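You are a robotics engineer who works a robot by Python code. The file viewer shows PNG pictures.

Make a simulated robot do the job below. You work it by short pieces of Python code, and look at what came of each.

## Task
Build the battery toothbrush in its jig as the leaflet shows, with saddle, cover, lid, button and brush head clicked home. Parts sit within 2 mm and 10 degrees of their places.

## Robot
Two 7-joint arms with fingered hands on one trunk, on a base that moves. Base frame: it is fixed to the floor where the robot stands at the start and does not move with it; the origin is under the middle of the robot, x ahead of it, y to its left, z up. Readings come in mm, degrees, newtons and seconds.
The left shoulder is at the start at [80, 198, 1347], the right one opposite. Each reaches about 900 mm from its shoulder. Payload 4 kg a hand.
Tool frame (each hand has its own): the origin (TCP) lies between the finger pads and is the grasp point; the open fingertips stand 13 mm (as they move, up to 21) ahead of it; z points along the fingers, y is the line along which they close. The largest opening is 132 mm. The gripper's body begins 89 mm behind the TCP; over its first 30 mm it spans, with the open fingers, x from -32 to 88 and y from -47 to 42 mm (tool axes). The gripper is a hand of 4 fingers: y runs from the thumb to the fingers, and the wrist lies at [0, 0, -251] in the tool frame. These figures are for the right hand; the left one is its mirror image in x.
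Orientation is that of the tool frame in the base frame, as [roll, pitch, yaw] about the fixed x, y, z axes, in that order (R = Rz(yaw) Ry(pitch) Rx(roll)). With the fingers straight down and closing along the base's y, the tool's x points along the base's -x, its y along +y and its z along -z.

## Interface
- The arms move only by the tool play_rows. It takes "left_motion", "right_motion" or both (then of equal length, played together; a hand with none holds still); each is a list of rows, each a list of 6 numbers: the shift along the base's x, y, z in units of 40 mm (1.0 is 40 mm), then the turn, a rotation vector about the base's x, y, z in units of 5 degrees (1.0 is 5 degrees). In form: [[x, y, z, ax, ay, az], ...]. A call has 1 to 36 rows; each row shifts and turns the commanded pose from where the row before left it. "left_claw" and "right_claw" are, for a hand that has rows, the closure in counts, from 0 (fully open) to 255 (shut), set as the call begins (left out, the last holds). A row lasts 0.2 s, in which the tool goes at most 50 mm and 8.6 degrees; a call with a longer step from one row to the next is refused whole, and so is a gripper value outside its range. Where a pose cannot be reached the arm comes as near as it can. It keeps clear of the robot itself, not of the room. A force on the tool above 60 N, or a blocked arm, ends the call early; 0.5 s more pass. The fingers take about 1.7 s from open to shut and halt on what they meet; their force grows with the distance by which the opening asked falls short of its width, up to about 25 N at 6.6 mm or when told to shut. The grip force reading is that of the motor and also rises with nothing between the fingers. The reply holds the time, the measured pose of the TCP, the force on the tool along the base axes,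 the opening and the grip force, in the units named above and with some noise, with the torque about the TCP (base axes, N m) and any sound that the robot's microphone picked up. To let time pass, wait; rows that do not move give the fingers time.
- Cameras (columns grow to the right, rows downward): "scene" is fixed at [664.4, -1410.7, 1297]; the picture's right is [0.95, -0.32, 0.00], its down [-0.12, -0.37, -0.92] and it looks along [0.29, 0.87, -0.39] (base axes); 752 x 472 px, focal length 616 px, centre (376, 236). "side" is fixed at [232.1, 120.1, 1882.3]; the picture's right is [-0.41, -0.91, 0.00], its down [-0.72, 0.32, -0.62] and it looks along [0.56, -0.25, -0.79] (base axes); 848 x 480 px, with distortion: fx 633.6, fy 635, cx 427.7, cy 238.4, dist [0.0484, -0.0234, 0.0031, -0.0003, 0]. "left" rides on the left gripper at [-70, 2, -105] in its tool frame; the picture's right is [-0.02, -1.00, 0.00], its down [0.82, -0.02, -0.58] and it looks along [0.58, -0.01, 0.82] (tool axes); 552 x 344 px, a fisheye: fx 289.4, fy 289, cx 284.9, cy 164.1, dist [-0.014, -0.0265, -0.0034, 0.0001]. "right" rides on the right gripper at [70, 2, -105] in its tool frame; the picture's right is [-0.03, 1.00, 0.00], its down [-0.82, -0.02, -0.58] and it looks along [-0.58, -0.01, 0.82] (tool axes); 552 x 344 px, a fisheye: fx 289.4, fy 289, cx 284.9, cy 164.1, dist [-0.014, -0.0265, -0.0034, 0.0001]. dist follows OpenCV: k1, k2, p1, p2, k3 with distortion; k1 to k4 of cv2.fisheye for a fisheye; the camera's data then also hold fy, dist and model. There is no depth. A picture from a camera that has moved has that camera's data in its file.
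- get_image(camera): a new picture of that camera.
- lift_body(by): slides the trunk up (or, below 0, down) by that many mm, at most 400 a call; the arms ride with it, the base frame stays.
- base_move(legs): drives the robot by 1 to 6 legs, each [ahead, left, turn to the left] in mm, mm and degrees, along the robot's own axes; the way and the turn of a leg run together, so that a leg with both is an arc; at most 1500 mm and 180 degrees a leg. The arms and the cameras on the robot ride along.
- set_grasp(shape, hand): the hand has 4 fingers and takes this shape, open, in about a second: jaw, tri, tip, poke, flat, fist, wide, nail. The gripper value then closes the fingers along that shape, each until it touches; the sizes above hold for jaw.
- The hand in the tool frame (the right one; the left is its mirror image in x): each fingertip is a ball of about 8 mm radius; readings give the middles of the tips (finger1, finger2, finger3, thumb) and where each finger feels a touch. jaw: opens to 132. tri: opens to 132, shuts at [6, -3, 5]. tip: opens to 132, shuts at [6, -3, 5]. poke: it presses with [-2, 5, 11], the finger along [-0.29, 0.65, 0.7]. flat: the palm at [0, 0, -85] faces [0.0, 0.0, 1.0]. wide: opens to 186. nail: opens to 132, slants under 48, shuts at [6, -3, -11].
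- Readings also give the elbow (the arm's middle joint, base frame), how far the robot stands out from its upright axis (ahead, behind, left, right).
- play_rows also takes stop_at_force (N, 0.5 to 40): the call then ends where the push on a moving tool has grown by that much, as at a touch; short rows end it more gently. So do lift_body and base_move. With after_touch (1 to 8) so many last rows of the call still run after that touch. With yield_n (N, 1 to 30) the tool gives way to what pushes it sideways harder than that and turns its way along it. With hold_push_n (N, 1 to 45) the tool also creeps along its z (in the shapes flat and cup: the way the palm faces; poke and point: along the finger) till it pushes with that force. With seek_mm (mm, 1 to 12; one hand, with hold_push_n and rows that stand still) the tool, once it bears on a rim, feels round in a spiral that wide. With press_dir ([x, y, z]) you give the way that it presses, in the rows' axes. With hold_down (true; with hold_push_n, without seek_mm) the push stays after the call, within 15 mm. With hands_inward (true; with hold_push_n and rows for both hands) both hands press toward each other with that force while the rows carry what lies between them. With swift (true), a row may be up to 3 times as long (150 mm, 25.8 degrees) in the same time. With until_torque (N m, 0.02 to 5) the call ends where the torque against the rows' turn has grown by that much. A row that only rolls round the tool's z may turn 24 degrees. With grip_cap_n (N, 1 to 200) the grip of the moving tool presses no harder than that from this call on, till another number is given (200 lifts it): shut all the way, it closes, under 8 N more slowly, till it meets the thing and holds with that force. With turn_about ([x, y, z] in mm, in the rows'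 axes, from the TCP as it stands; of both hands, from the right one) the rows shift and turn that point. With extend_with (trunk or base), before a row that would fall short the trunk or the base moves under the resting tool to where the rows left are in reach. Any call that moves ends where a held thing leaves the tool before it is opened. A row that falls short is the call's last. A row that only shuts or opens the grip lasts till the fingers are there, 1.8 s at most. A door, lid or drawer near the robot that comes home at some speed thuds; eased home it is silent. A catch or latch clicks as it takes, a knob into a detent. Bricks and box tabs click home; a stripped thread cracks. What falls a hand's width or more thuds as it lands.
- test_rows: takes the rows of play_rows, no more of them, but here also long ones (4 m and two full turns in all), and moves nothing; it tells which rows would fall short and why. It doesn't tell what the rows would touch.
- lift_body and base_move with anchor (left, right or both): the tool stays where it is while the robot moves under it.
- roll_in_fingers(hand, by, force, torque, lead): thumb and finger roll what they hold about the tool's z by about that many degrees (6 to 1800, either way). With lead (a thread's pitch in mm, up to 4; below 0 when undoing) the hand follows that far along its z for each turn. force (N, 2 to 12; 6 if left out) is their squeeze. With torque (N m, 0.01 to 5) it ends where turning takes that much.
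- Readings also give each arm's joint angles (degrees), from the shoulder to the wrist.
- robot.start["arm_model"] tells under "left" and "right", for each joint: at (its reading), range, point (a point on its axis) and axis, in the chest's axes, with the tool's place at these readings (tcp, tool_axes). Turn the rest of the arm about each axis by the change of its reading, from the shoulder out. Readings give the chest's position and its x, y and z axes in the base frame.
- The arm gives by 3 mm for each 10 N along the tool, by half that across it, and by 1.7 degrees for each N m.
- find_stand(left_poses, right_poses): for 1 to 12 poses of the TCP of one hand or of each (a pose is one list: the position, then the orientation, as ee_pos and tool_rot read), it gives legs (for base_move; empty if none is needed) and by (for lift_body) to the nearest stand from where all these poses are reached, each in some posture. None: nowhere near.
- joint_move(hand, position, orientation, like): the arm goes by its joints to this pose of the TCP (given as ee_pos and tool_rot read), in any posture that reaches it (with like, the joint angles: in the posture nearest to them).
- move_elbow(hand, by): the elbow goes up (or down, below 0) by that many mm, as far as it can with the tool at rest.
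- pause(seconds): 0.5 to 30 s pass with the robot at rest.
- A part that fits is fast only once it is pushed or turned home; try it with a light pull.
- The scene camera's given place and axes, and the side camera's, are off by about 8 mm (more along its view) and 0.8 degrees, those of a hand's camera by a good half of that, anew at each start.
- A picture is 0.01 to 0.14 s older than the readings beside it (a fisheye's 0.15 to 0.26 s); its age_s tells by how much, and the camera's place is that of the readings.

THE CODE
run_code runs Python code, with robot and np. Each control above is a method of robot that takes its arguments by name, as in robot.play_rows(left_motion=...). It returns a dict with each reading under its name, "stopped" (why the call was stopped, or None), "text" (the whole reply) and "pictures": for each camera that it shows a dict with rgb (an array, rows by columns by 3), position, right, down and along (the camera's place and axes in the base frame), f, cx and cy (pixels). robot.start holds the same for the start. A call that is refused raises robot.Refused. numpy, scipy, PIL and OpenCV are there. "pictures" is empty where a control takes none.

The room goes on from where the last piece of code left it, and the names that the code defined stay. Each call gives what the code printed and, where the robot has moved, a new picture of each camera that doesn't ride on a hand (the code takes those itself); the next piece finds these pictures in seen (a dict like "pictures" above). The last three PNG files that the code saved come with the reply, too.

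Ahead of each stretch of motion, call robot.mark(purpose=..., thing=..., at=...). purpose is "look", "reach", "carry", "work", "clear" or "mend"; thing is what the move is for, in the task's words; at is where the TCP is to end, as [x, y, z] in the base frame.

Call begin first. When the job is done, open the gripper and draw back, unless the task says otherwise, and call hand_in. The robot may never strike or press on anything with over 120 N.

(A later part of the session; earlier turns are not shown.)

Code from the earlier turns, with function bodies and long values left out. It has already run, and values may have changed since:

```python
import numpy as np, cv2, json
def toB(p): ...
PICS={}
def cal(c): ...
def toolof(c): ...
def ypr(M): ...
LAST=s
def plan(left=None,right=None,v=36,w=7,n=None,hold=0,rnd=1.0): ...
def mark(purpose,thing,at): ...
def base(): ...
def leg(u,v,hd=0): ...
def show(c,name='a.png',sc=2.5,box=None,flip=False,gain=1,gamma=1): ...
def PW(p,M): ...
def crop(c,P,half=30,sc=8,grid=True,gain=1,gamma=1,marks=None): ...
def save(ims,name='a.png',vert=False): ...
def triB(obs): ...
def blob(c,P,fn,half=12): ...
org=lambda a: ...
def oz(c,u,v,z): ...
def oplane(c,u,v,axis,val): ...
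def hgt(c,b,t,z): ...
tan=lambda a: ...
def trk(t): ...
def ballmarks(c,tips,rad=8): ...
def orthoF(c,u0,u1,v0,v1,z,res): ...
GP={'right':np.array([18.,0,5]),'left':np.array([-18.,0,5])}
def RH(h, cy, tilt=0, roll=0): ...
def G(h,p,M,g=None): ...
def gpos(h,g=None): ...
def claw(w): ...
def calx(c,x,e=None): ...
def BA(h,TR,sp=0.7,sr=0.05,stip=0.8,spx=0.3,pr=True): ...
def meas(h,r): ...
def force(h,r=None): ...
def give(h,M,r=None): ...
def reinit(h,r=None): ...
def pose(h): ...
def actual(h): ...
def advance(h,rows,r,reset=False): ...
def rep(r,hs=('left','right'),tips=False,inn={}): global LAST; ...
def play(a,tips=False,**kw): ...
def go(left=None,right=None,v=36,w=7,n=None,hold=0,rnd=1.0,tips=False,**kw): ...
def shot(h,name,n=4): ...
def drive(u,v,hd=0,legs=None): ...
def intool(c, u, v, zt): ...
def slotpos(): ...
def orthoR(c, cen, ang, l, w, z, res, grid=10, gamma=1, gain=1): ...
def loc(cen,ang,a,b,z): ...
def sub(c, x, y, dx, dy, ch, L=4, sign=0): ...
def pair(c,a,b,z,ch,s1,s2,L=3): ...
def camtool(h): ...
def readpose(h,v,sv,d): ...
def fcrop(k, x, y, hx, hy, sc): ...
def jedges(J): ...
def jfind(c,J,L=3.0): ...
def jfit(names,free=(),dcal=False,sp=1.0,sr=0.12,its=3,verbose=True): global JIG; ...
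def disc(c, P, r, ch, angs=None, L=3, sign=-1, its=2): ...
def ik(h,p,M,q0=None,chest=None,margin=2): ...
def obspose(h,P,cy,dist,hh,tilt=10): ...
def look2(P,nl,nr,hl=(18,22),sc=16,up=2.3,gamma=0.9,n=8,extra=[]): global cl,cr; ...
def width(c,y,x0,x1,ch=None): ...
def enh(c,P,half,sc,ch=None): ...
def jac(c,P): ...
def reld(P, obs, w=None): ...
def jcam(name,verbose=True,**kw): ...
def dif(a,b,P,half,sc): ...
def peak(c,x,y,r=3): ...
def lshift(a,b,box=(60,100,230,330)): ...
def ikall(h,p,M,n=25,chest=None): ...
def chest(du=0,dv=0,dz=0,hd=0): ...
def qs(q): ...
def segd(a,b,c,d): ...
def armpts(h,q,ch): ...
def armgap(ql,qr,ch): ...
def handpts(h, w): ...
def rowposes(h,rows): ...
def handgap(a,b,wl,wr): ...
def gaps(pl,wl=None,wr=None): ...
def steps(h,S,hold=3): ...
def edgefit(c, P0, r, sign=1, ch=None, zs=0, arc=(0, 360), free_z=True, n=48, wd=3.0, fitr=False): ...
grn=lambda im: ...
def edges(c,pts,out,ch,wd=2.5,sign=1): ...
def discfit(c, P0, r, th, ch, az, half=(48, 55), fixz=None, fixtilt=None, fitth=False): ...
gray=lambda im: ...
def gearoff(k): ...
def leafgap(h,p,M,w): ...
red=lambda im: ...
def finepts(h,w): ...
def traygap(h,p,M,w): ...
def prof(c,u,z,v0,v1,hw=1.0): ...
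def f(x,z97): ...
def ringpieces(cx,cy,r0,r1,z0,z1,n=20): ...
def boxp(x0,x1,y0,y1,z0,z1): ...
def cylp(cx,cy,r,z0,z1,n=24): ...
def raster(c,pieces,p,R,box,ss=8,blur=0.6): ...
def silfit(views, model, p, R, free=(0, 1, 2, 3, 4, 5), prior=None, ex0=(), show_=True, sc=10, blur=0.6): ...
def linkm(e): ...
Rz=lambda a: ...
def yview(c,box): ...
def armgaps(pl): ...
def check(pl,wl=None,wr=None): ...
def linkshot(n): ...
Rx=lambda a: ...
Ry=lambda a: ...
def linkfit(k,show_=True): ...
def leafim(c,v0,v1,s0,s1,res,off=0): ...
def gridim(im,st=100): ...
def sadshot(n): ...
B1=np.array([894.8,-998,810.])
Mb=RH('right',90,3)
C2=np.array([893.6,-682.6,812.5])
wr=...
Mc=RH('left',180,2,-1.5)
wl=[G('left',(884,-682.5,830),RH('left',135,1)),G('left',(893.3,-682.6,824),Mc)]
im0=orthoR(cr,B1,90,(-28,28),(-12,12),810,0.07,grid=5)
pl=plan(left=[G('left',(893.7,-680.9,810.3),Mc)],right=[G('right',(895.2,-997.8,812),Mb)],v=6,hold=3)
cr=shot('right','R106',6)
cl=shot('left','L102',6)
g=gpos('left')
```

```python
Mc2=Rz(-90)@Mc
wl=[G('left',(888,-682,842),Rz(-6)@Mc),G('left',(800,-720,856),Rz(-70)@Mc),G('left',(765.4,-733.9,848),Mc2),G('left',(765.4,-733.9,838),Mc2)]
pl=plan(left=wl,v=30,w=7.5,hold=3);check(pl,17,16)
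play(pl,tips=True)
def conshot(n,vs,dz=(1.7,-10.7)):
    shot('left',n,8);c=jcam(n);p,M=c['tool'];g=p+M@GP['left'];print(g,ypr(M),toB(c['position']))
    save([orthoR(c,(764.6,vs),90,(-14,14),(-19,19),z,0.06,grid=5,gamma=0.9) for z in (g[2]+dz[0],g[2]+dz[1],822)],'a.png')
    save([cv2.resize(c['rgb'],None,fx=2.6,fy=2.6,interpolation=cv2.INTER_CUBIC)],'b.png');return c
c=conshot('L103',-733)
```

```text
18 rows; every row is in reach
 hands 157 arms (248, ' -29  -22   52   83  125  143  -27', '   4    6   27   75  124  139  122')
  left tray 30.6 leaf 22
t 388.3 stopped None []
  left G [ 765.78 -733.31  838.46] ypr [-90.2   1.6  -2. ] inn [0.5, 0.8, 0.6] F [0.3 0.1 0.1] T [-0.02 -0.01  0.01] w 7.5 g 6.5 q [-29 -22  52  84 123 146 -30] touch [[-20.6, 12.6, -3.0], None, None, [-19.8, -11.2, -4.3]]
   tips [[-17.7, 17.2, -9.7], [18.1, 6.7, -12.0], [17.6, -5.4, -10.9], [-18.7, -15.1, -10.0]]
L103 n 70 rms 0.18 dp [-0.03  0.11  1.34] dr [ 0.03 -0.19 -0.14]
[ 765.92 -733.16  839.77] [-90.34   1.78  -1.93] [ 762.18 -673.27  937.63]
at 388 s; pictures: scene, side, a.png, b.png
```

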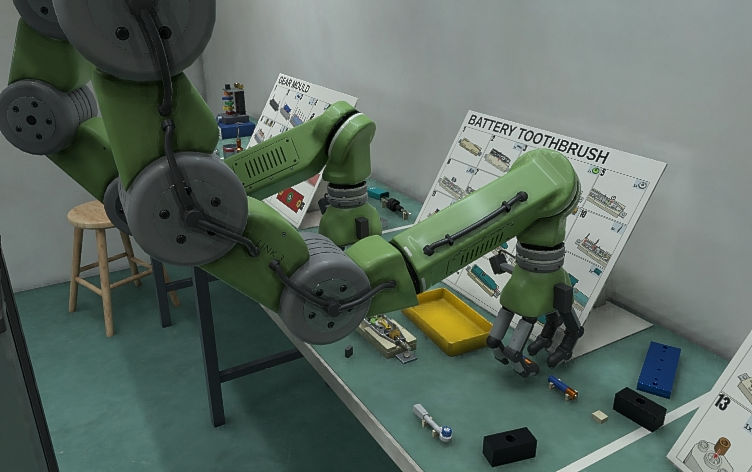

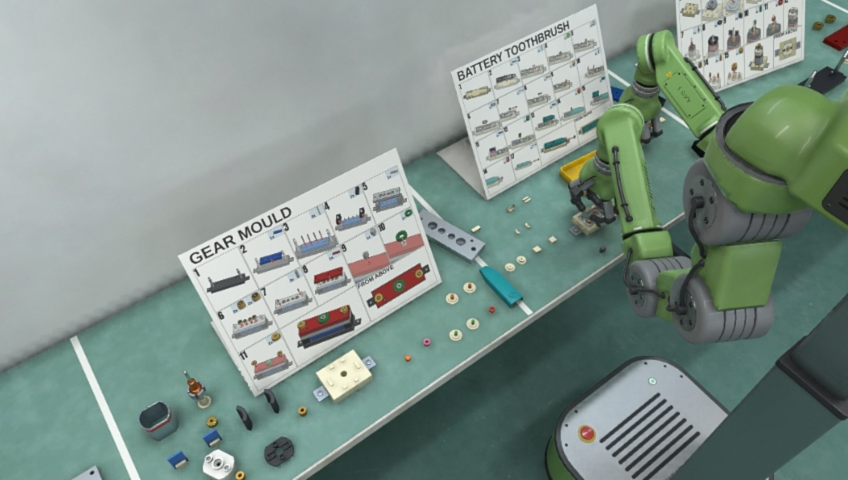

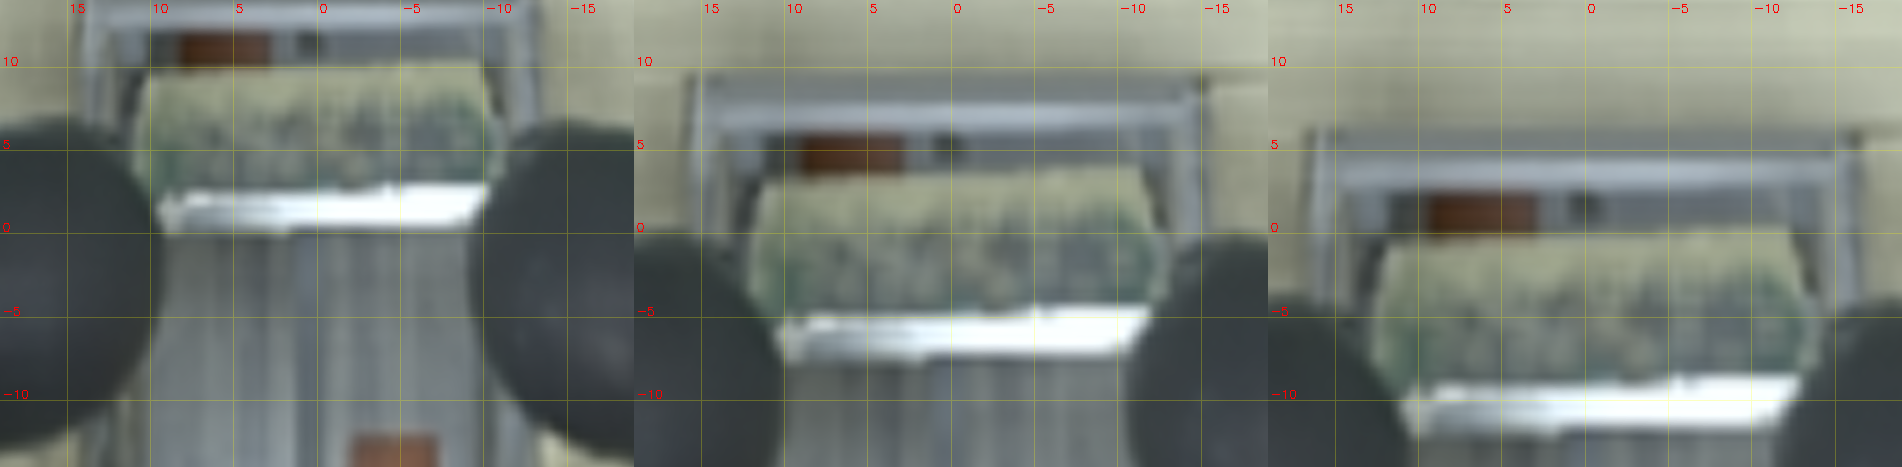

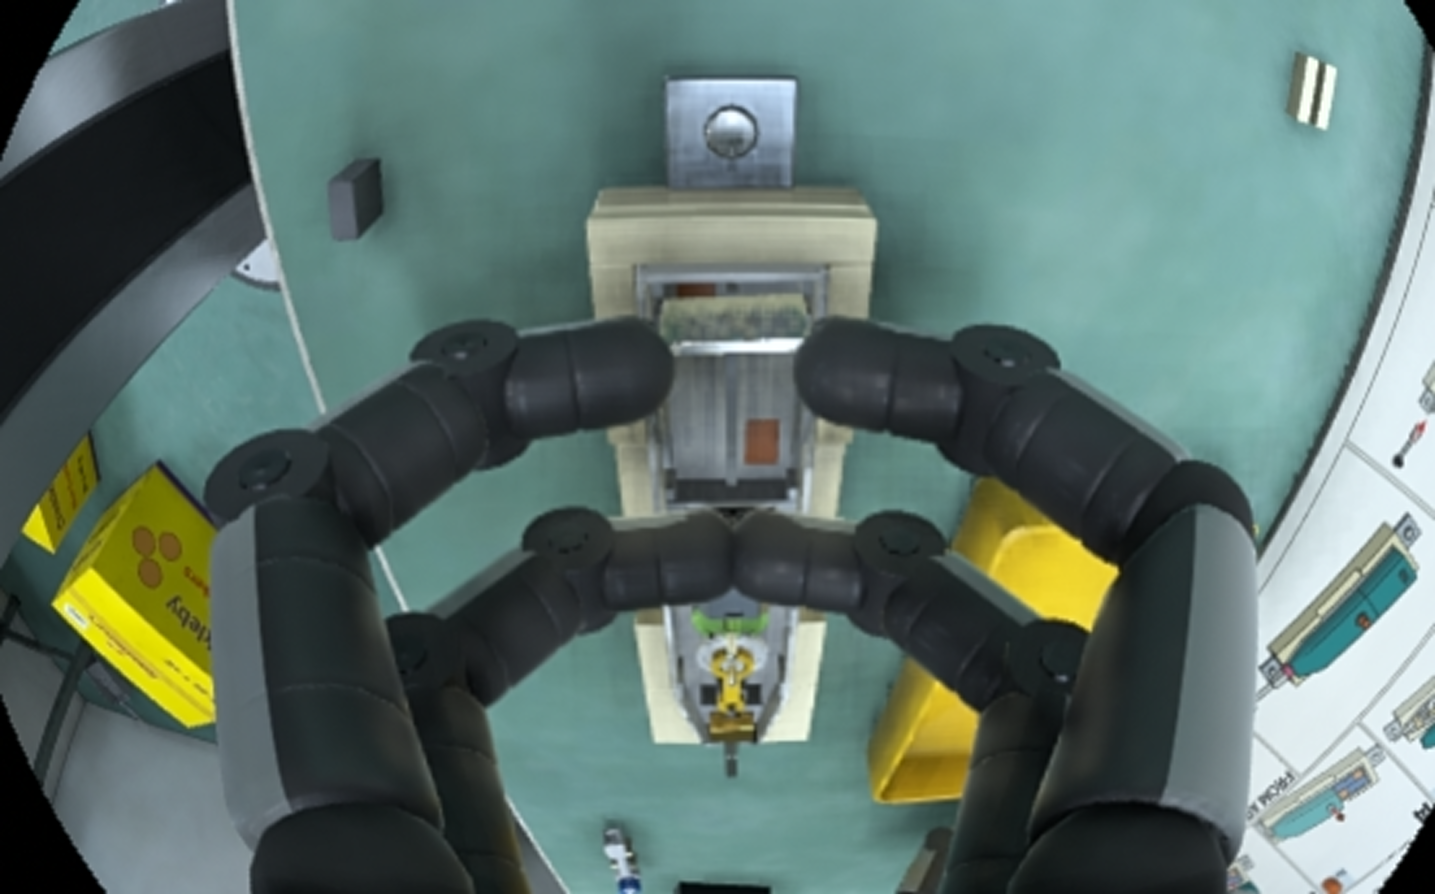

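```python
p,M=pose('left');g=p+M@GP['left'];Mc2=Rz(-1.8)@Rx(-3.3)@M
go(left=[G('left',g+[0,-0.1,-3.8],Mc2)],v=2.5,w=2,hold=3)
c=conshot('L104',-733,(0.7,-11.7))
```

```text
t 389.6 stopped None []
  left G [ 765.38 -733.87  833.92] ypr [-92.    1.3  -5.3] inn [-1.0, -1.1, -1.7] F [ 0.2  0.  -0.3] T [ 0.02  0.01 -0.01] w 7.5 g 7.8 q [-27 -22  50  86 128 143 -30] touch [[-19.8, 12.2, -3.7], None, None, [-20.3, -11.3, -4.1]]
L104 n 66 rms 0.22 dp [-0.48  0.61  1.18] dr [ 0.02 -0.07 -0.02]
[ 765.   -733.24  835.09] [-92.01   1.39  -5.31] [ 763.57 -667.69  929.3 ]
at 390 s; pictures: scene, side, a.png, b.png
```

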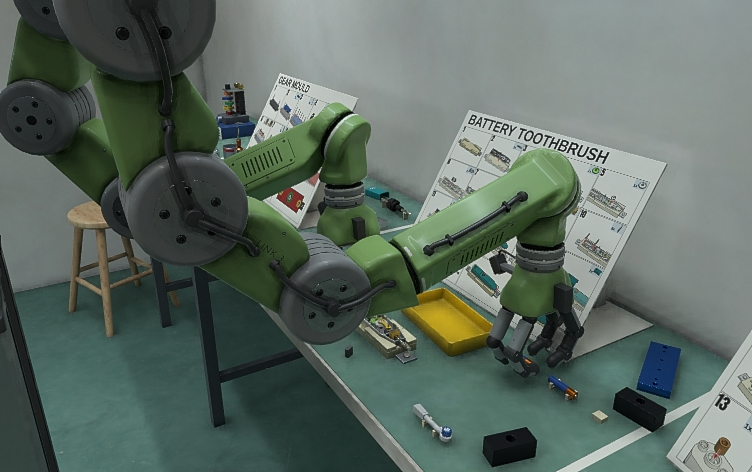

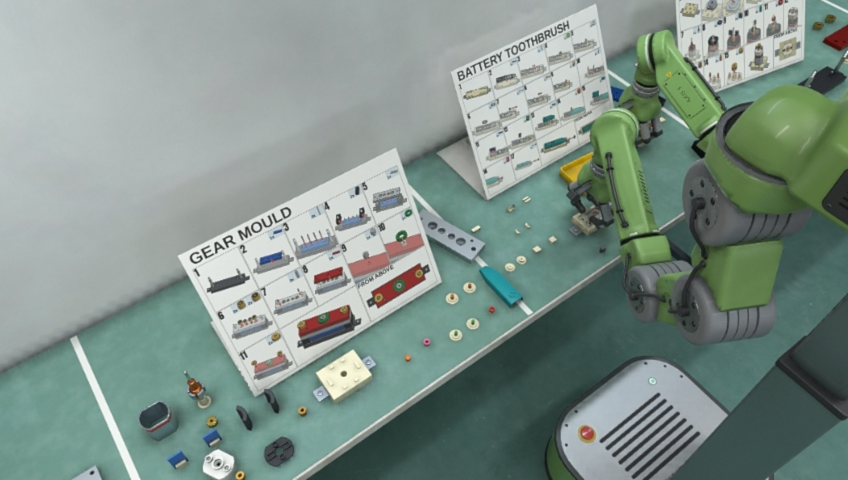

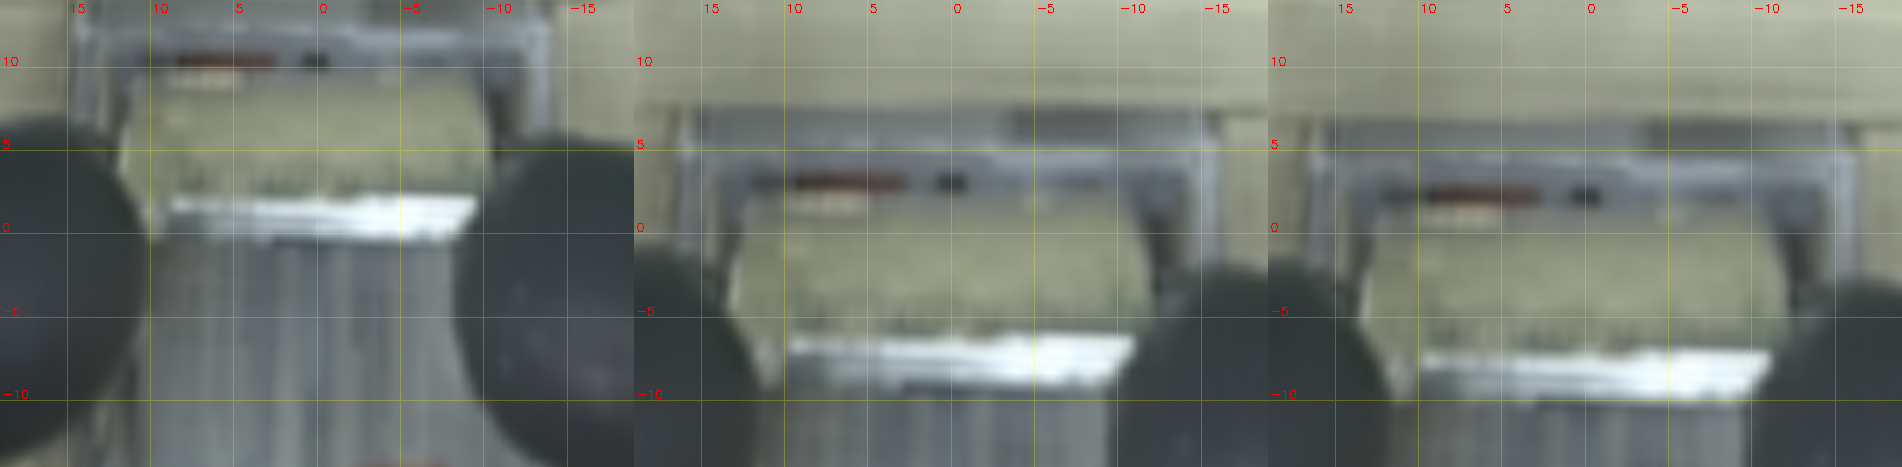

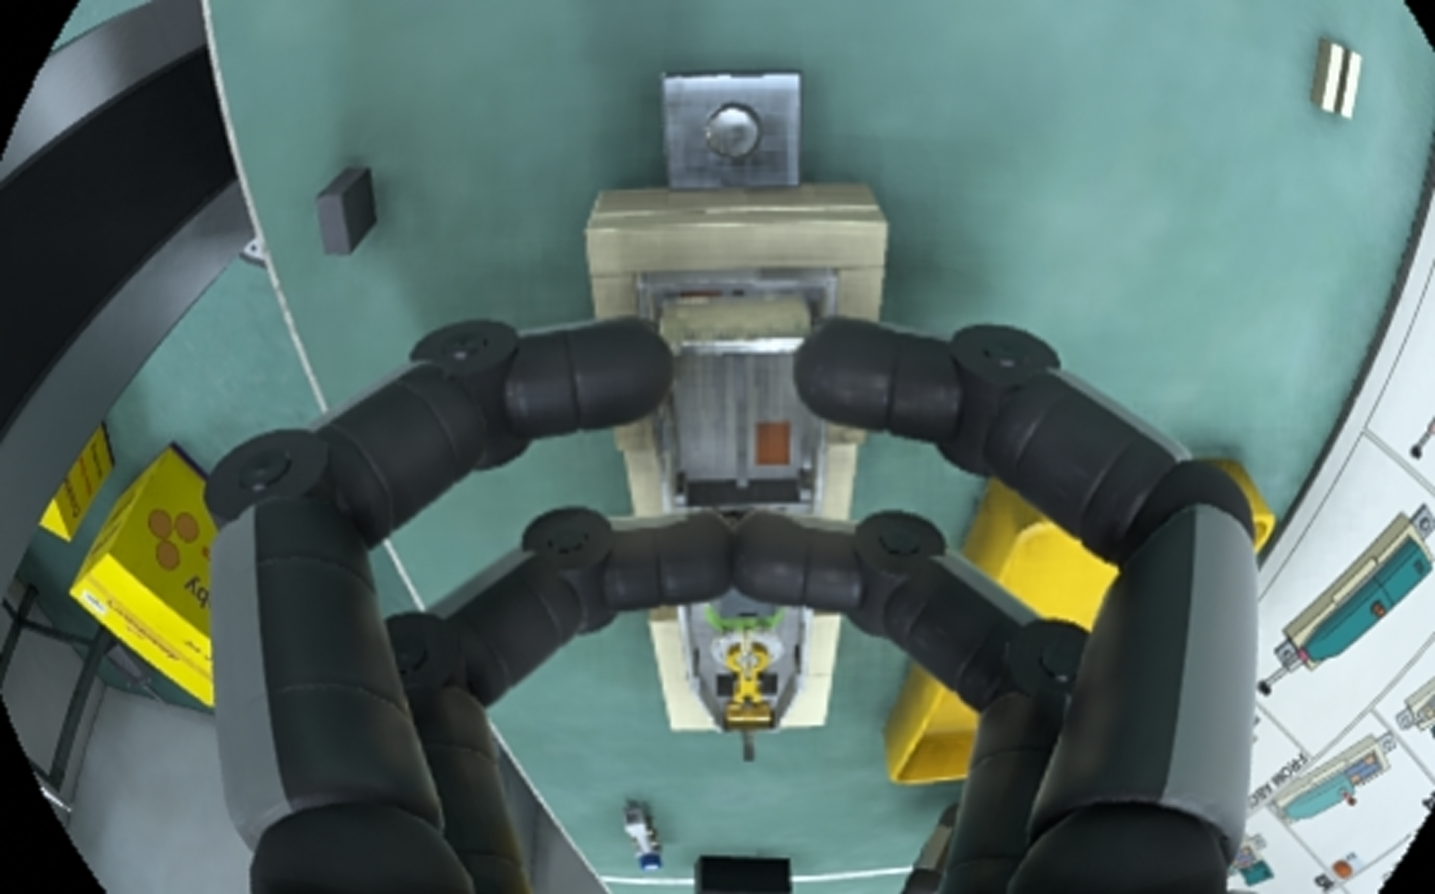

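```python
play(steps('left',[[0.95,-0.1,0],[0,0,-0.8],[0,0,-0.8],[0,0,-1.0],[0,0,-1.0]],3),tips=True)
c=conshot('L105',-733,(0.7,-11.7))
```

```text
t 391.7 stopped None []
  left G [ 766.22 -734.04  830.9 ] ypr [-92.    1.3  -5.3] inn [0.4, 0.6, 0.6] F [-0.7 -0.6  2. ] T [ 0.05 -0.02  0.03] w 7.9 g 6.4 q [-26 -22  49  86 129 142 -30] touch [[-19.4, 13.0, -4.8], None, None, [-18.6, -9.9, -4.5]]
   tips [[-17.7, 17.2, -9.7], [18.1, 6.7, -12.0], [17.5, -4.7, -11.8], [-17.5, -14.9, -11.6]]
L105 n 67 rms 0.21 dp [0.53 1.05 0.87] dr [ 0.04  0.   -0.03]
[ 766.71 -732.93  831.72] [-92.02   1.32  -5.29] [ 765.41 -667.42  925.97]
at 392 s; pictures: scene, side, a.png, b.png
```

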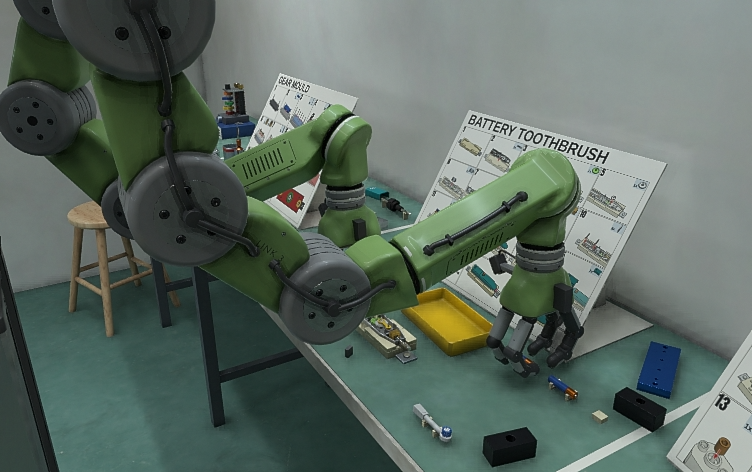

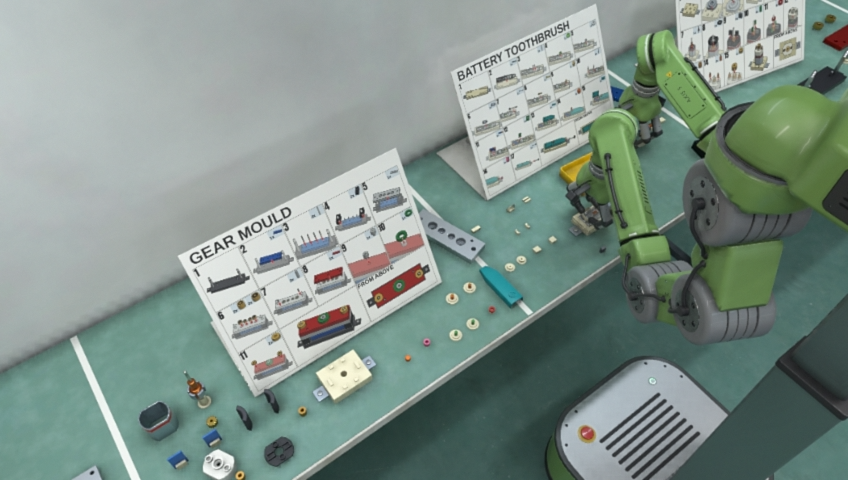

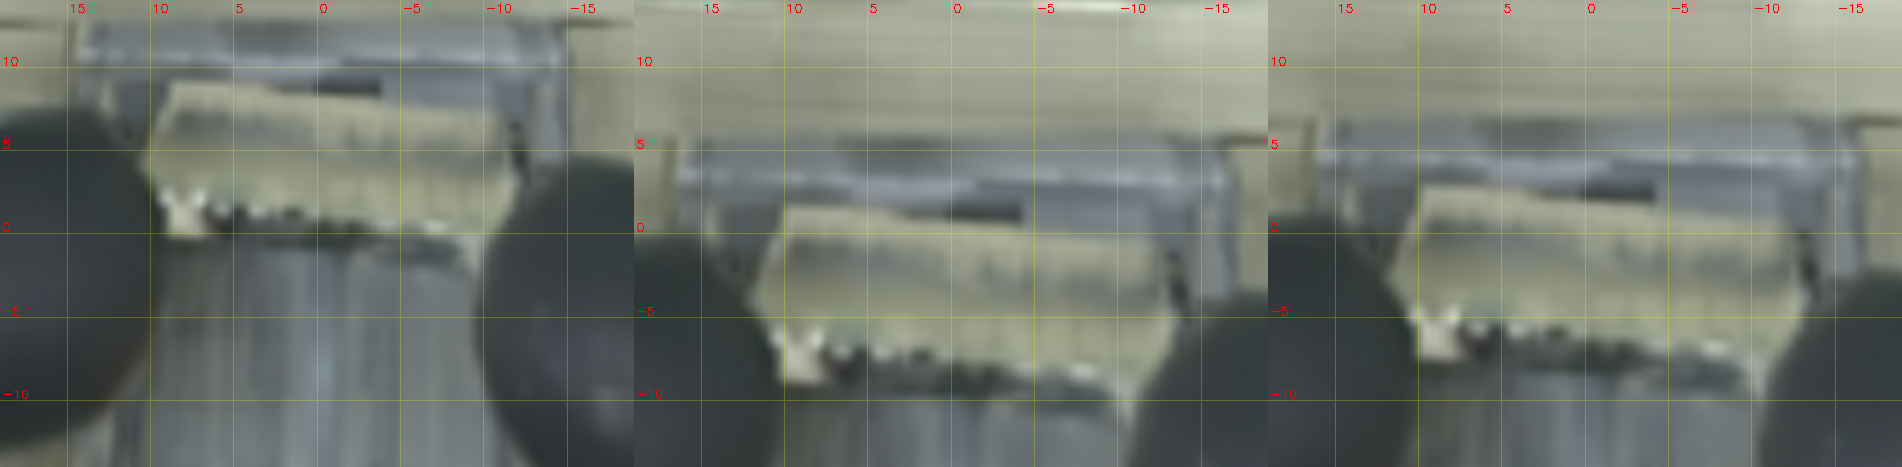

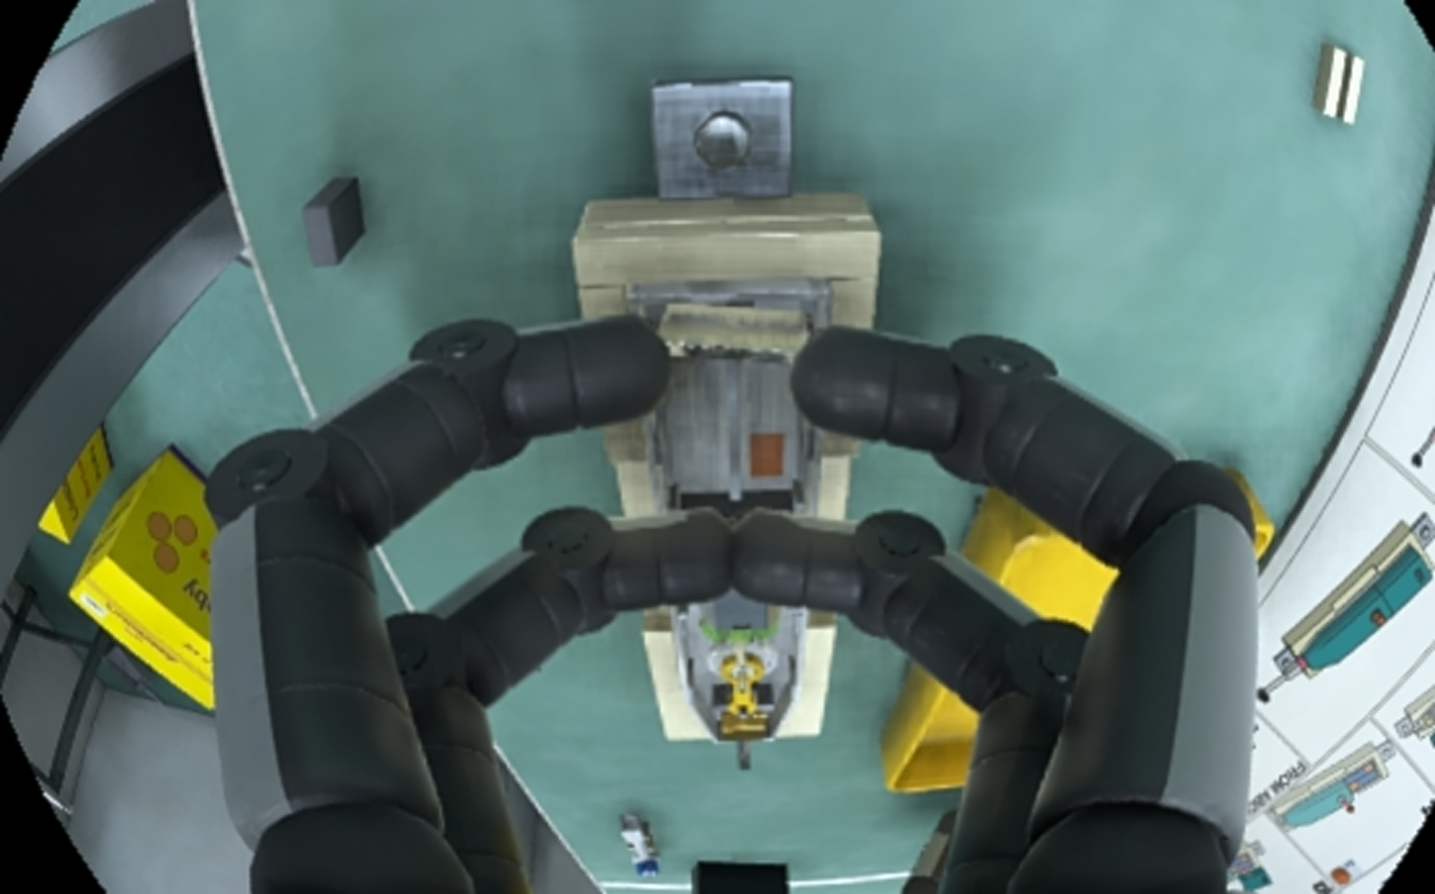

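```python
play(steps('left',[[0,0,1.2],[0,0,1.0],[-0.8,0,0]],3),tips=True)
c=conshot('L106',-733,(0.7,-11.7))
```

```text
t 393.0 stopped None []
  left G [ 765.66 -733.92  832.53] ypr [-92.    1.3  -5.3] inn [0.4, 0.2, 0.0] F [0.2 0.4 0.2] T [ 0.01 -0.01 -0.04] w 7.7 g 7.1 q [-27 -22  50  86 129 143 -30] touch [[-19.3, 12.6, -4.2], None, None, [-19.3, -11.3, -2.7]]
   tips [[-17.7, 17.2, -9.7], [18.1, 6.7, -12.0], [17.5, -4.7, -11.8], [-17.9, -16.4, -11.1]]
L106 n 69 rms 0.27 dp [1.37 0.23 0.65] dr [ 0.06 -0.02 -0.05]
[ 767.01 -733.59  833.12] [-92.04   1.29  -5.27] [ 765.78 -668.1   927.38]
at 393 s; pictures: scene, side, a.png, b.png
```

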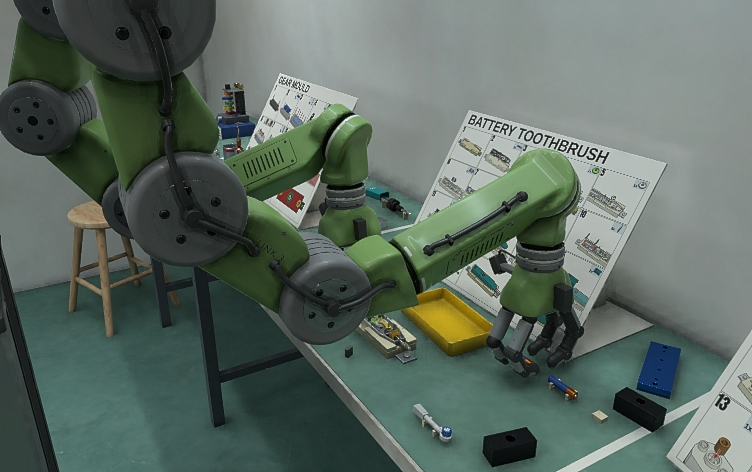

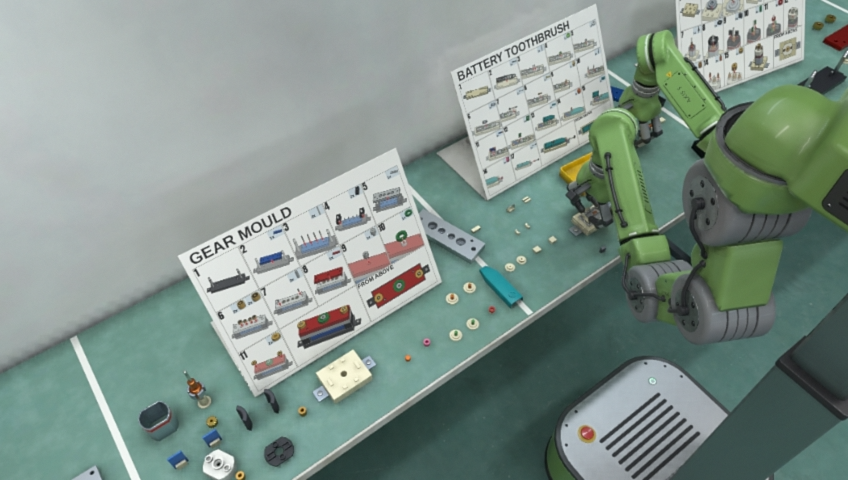

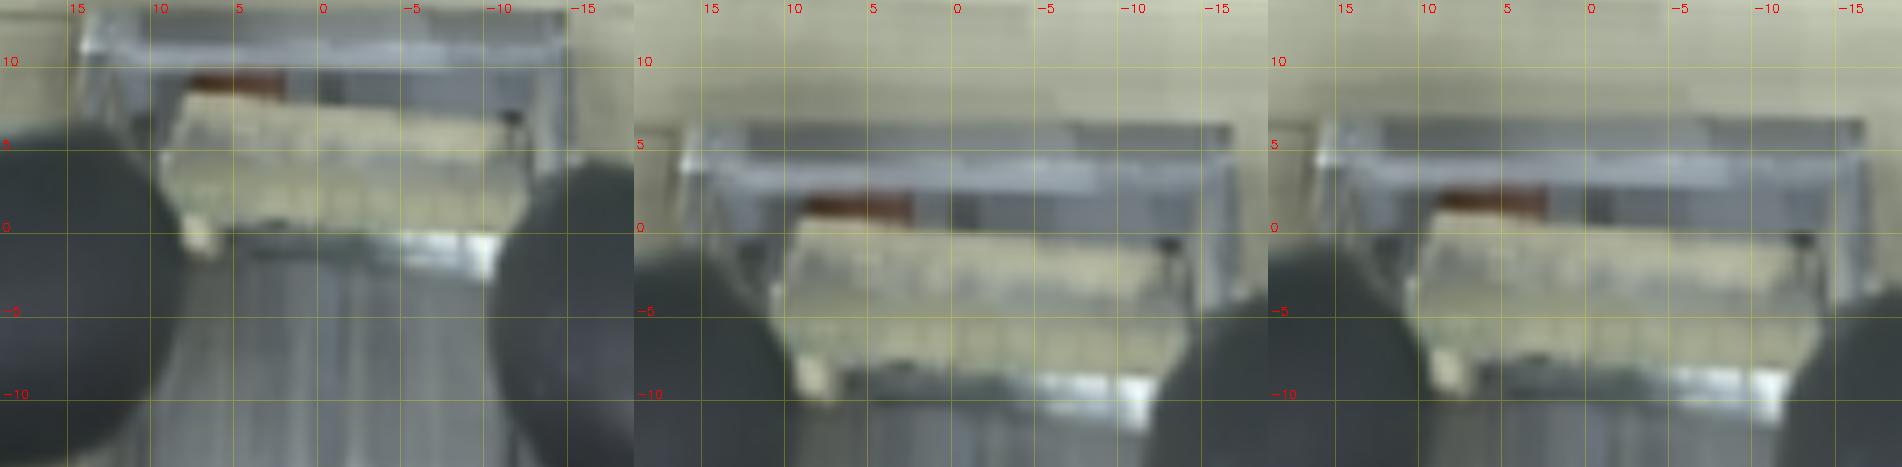

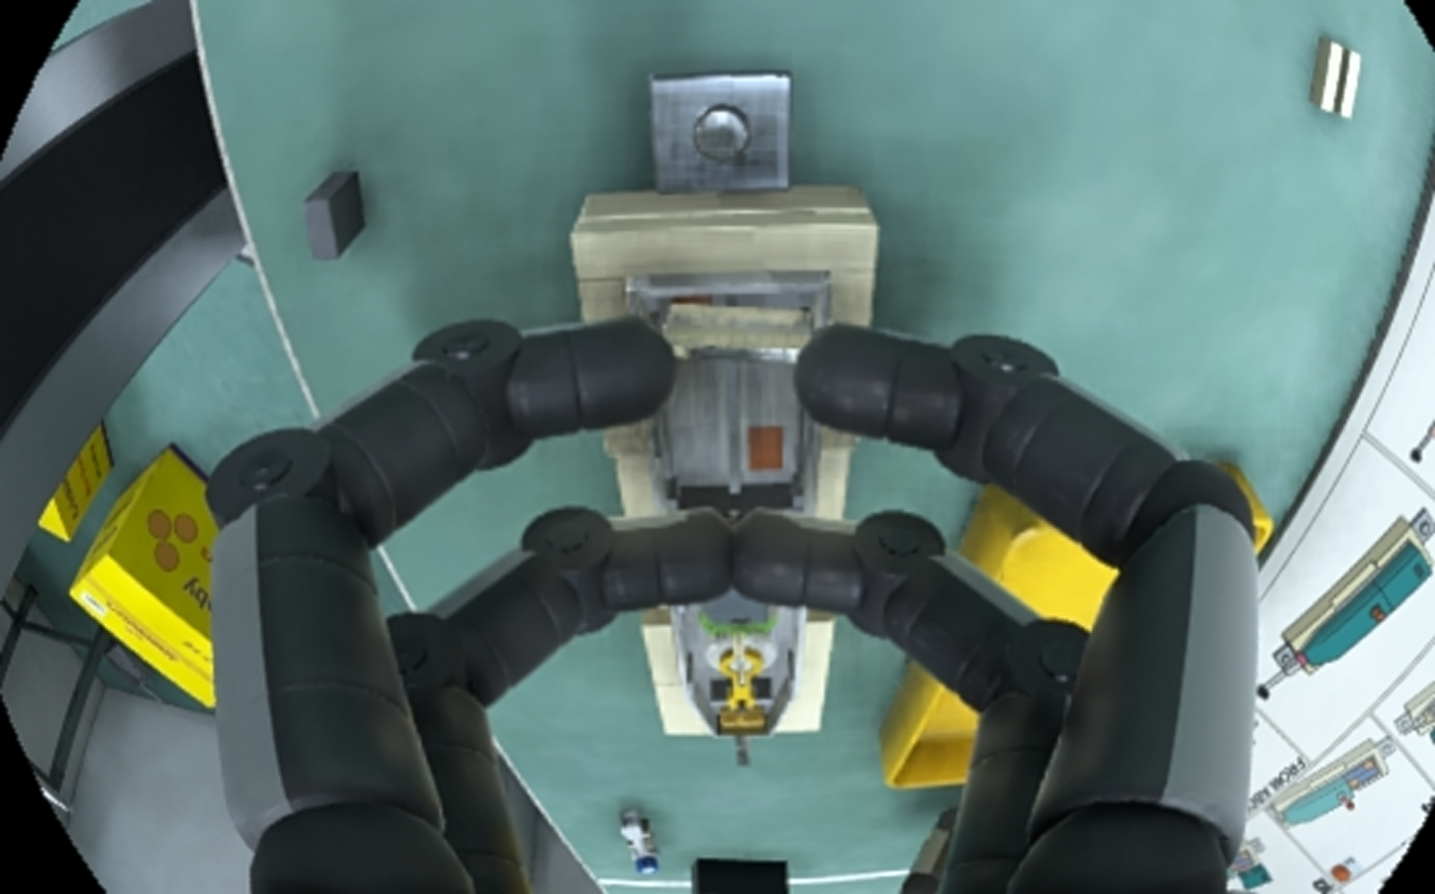

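```python
p,M=pose('left');g=p+M@GP['left'];Mc2=Rz(1.5)@Ry(4.5)@M
pl=plan(left=[G('left',g+[-1.1,1.3,1.8],Mc2)],v=1.5,w=2,hold=0);pl['left_motion']+=steps('left',[[0,0,-0.6],[0,0,-0.6]],3)['left_motion']
play(pl,tips=True)
c=conshot('L107',-733,(1.7,-10.7))
```

```text
t 394.9 stopped None []
  left G [ 764.5  -732.58  833.08] ypr [-90.   -3.1  -5.4] inn [-0.2, 0.1, -0.2] F [-0.   0.1 -0.1] T [ 0.01 -0.01  0.01] w 7.7 g 7.0 q [-25 -20  52  80 126 148 -33] touch [[-18.9, 11.2, -3.3], None, None, [-19.2, -10.4, -3.3]]
   tips [[-17.7, 17.2, -9.7], [18.1, 6.7, -12.0], [17.5, -4.7, -11.8], [-17.3, -16.6, -9.5]]
L107 n 66 rms 0.22 dp [ 0.26 -0.05  0.98] dr [0.09 0.03 0.2 ]
[ 764.93 -732.5   833.96] [-89.78  -3.07  -5.31] [ 769.07 -666.95  928.09]
at 395 s; pictures: scene, side, a.png, b.png
```

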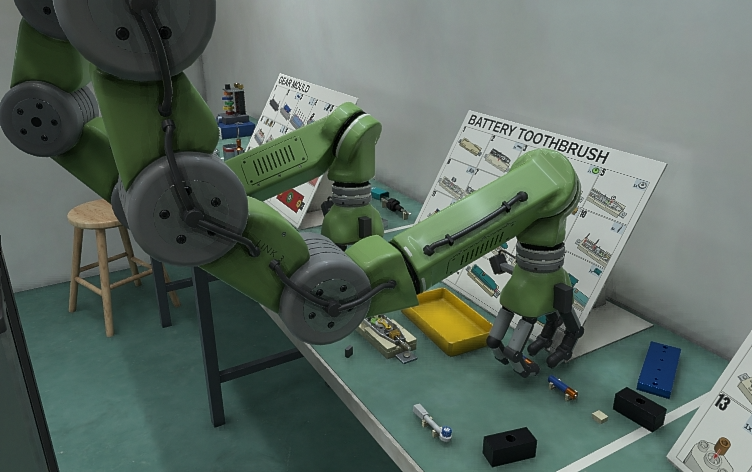

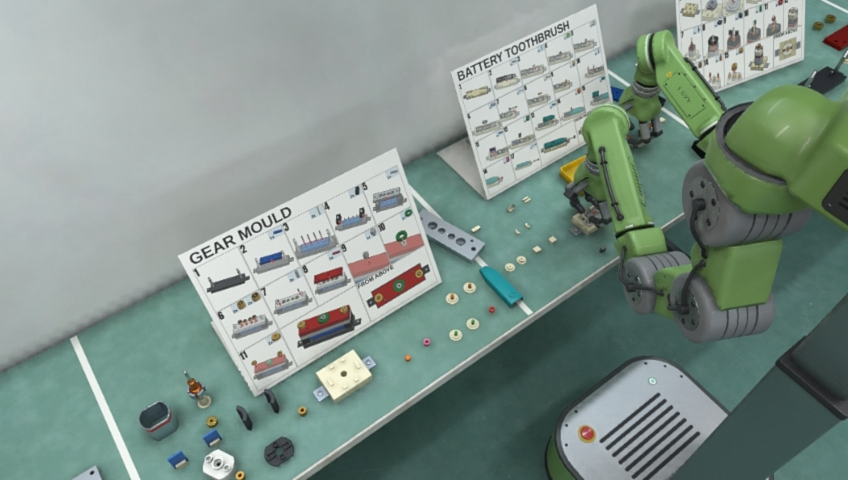

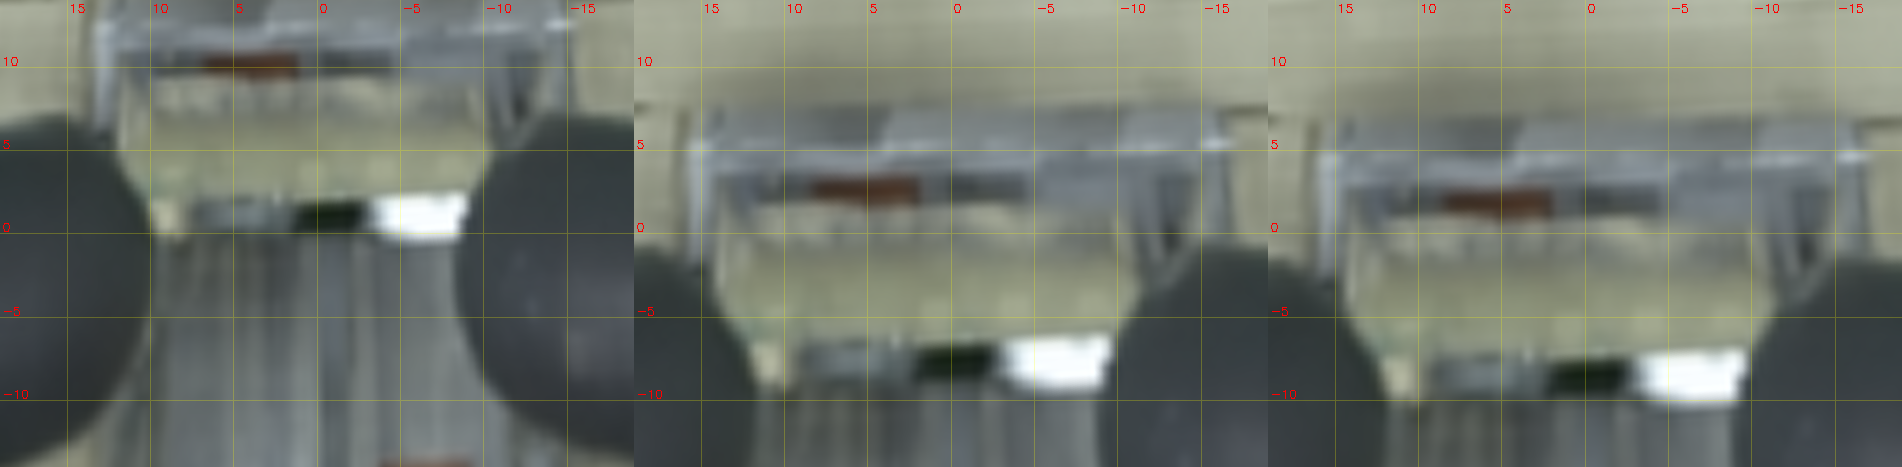

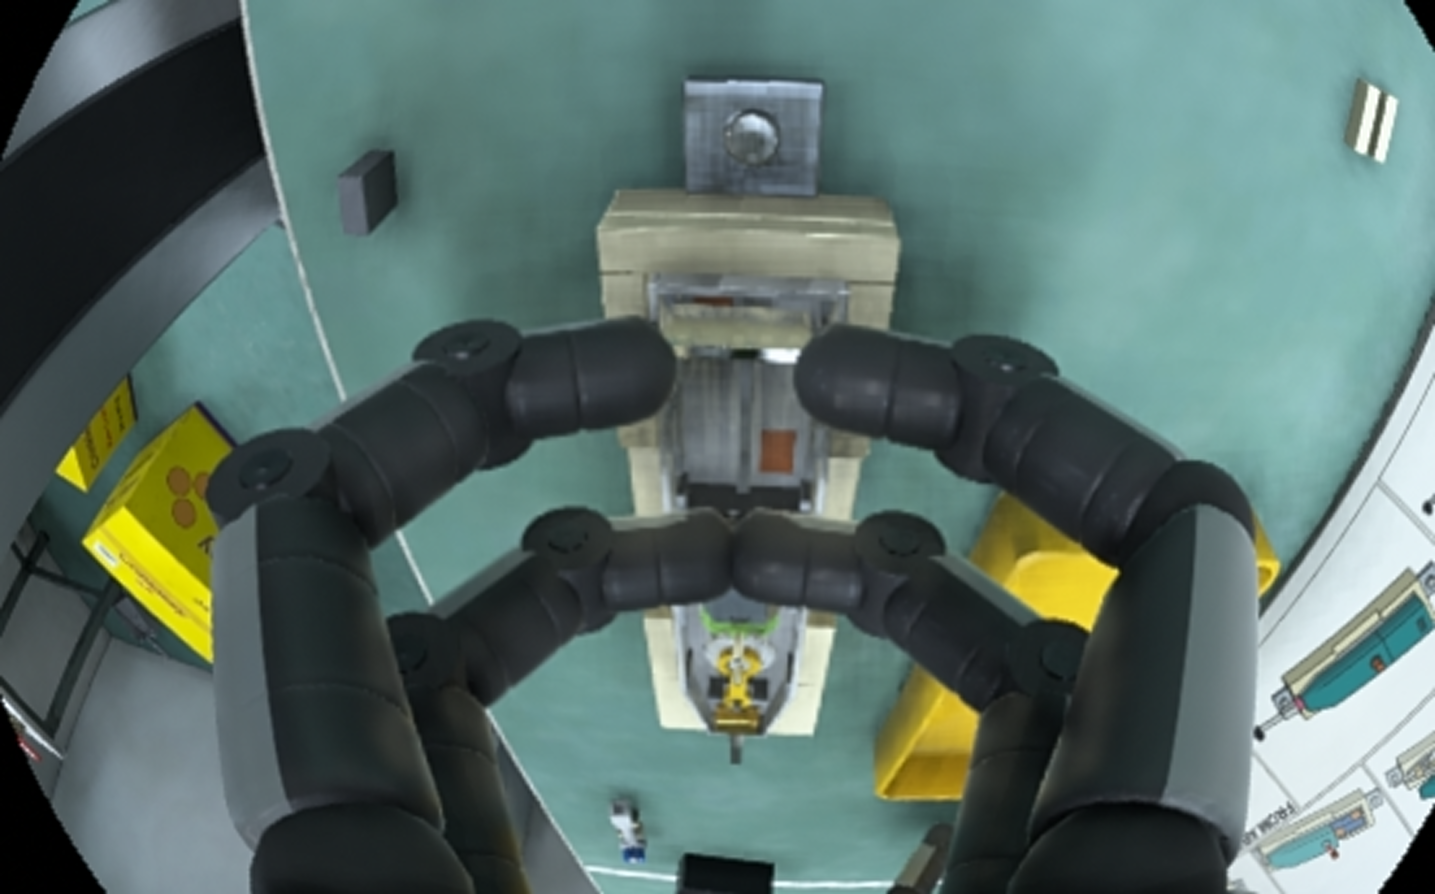

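```python
import inspect
c=conshot('L108',-733,(1.7,-10.7));print(gpos('left'), LAST['left_width'])
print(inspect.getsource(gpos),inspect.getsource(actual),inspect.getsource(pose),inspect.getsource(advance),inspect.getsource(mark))
```

```text
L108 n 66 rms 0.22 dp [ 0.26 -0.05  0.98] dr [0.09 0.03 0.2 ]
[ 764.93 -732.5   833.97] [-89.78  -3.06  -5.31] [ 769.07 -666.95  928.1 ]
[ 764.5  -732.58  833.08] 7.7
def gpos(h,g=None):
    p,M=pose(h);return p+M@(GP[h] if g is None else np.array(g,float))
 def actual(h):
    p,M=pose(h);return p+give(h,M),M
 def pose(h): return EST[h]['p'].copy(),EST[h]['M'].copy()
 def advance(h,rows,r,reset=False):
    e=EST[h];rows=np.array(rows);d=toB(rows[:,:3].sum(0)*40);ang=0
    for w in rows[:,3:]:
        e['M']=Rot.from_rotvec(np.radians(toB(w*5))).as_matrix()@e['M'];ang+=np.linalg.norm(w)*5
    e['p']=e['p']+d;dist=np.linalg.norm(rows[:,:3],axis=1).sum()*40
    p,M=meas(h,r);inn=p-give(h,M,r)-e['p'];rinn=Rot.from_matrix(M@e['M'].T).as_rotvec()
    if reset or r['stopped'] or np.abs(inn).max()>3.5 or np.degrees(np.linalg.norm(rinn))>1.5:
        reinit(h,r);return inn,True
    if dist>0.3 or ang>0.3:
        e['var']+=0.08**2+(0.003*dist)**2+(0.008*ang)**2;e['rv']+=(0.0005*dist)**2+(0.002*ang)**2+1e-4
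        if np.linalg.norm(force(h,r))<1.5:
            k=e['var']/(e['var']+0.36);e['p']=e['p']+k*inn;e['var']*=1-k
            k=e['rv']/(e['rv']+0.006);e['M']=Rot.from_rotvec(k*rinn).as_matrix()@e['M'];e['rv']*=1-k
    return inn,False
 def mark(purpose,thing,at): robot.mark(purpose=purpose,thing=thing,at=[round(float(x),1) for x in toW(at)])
at 395 s; pictures: a.png, b.png
```

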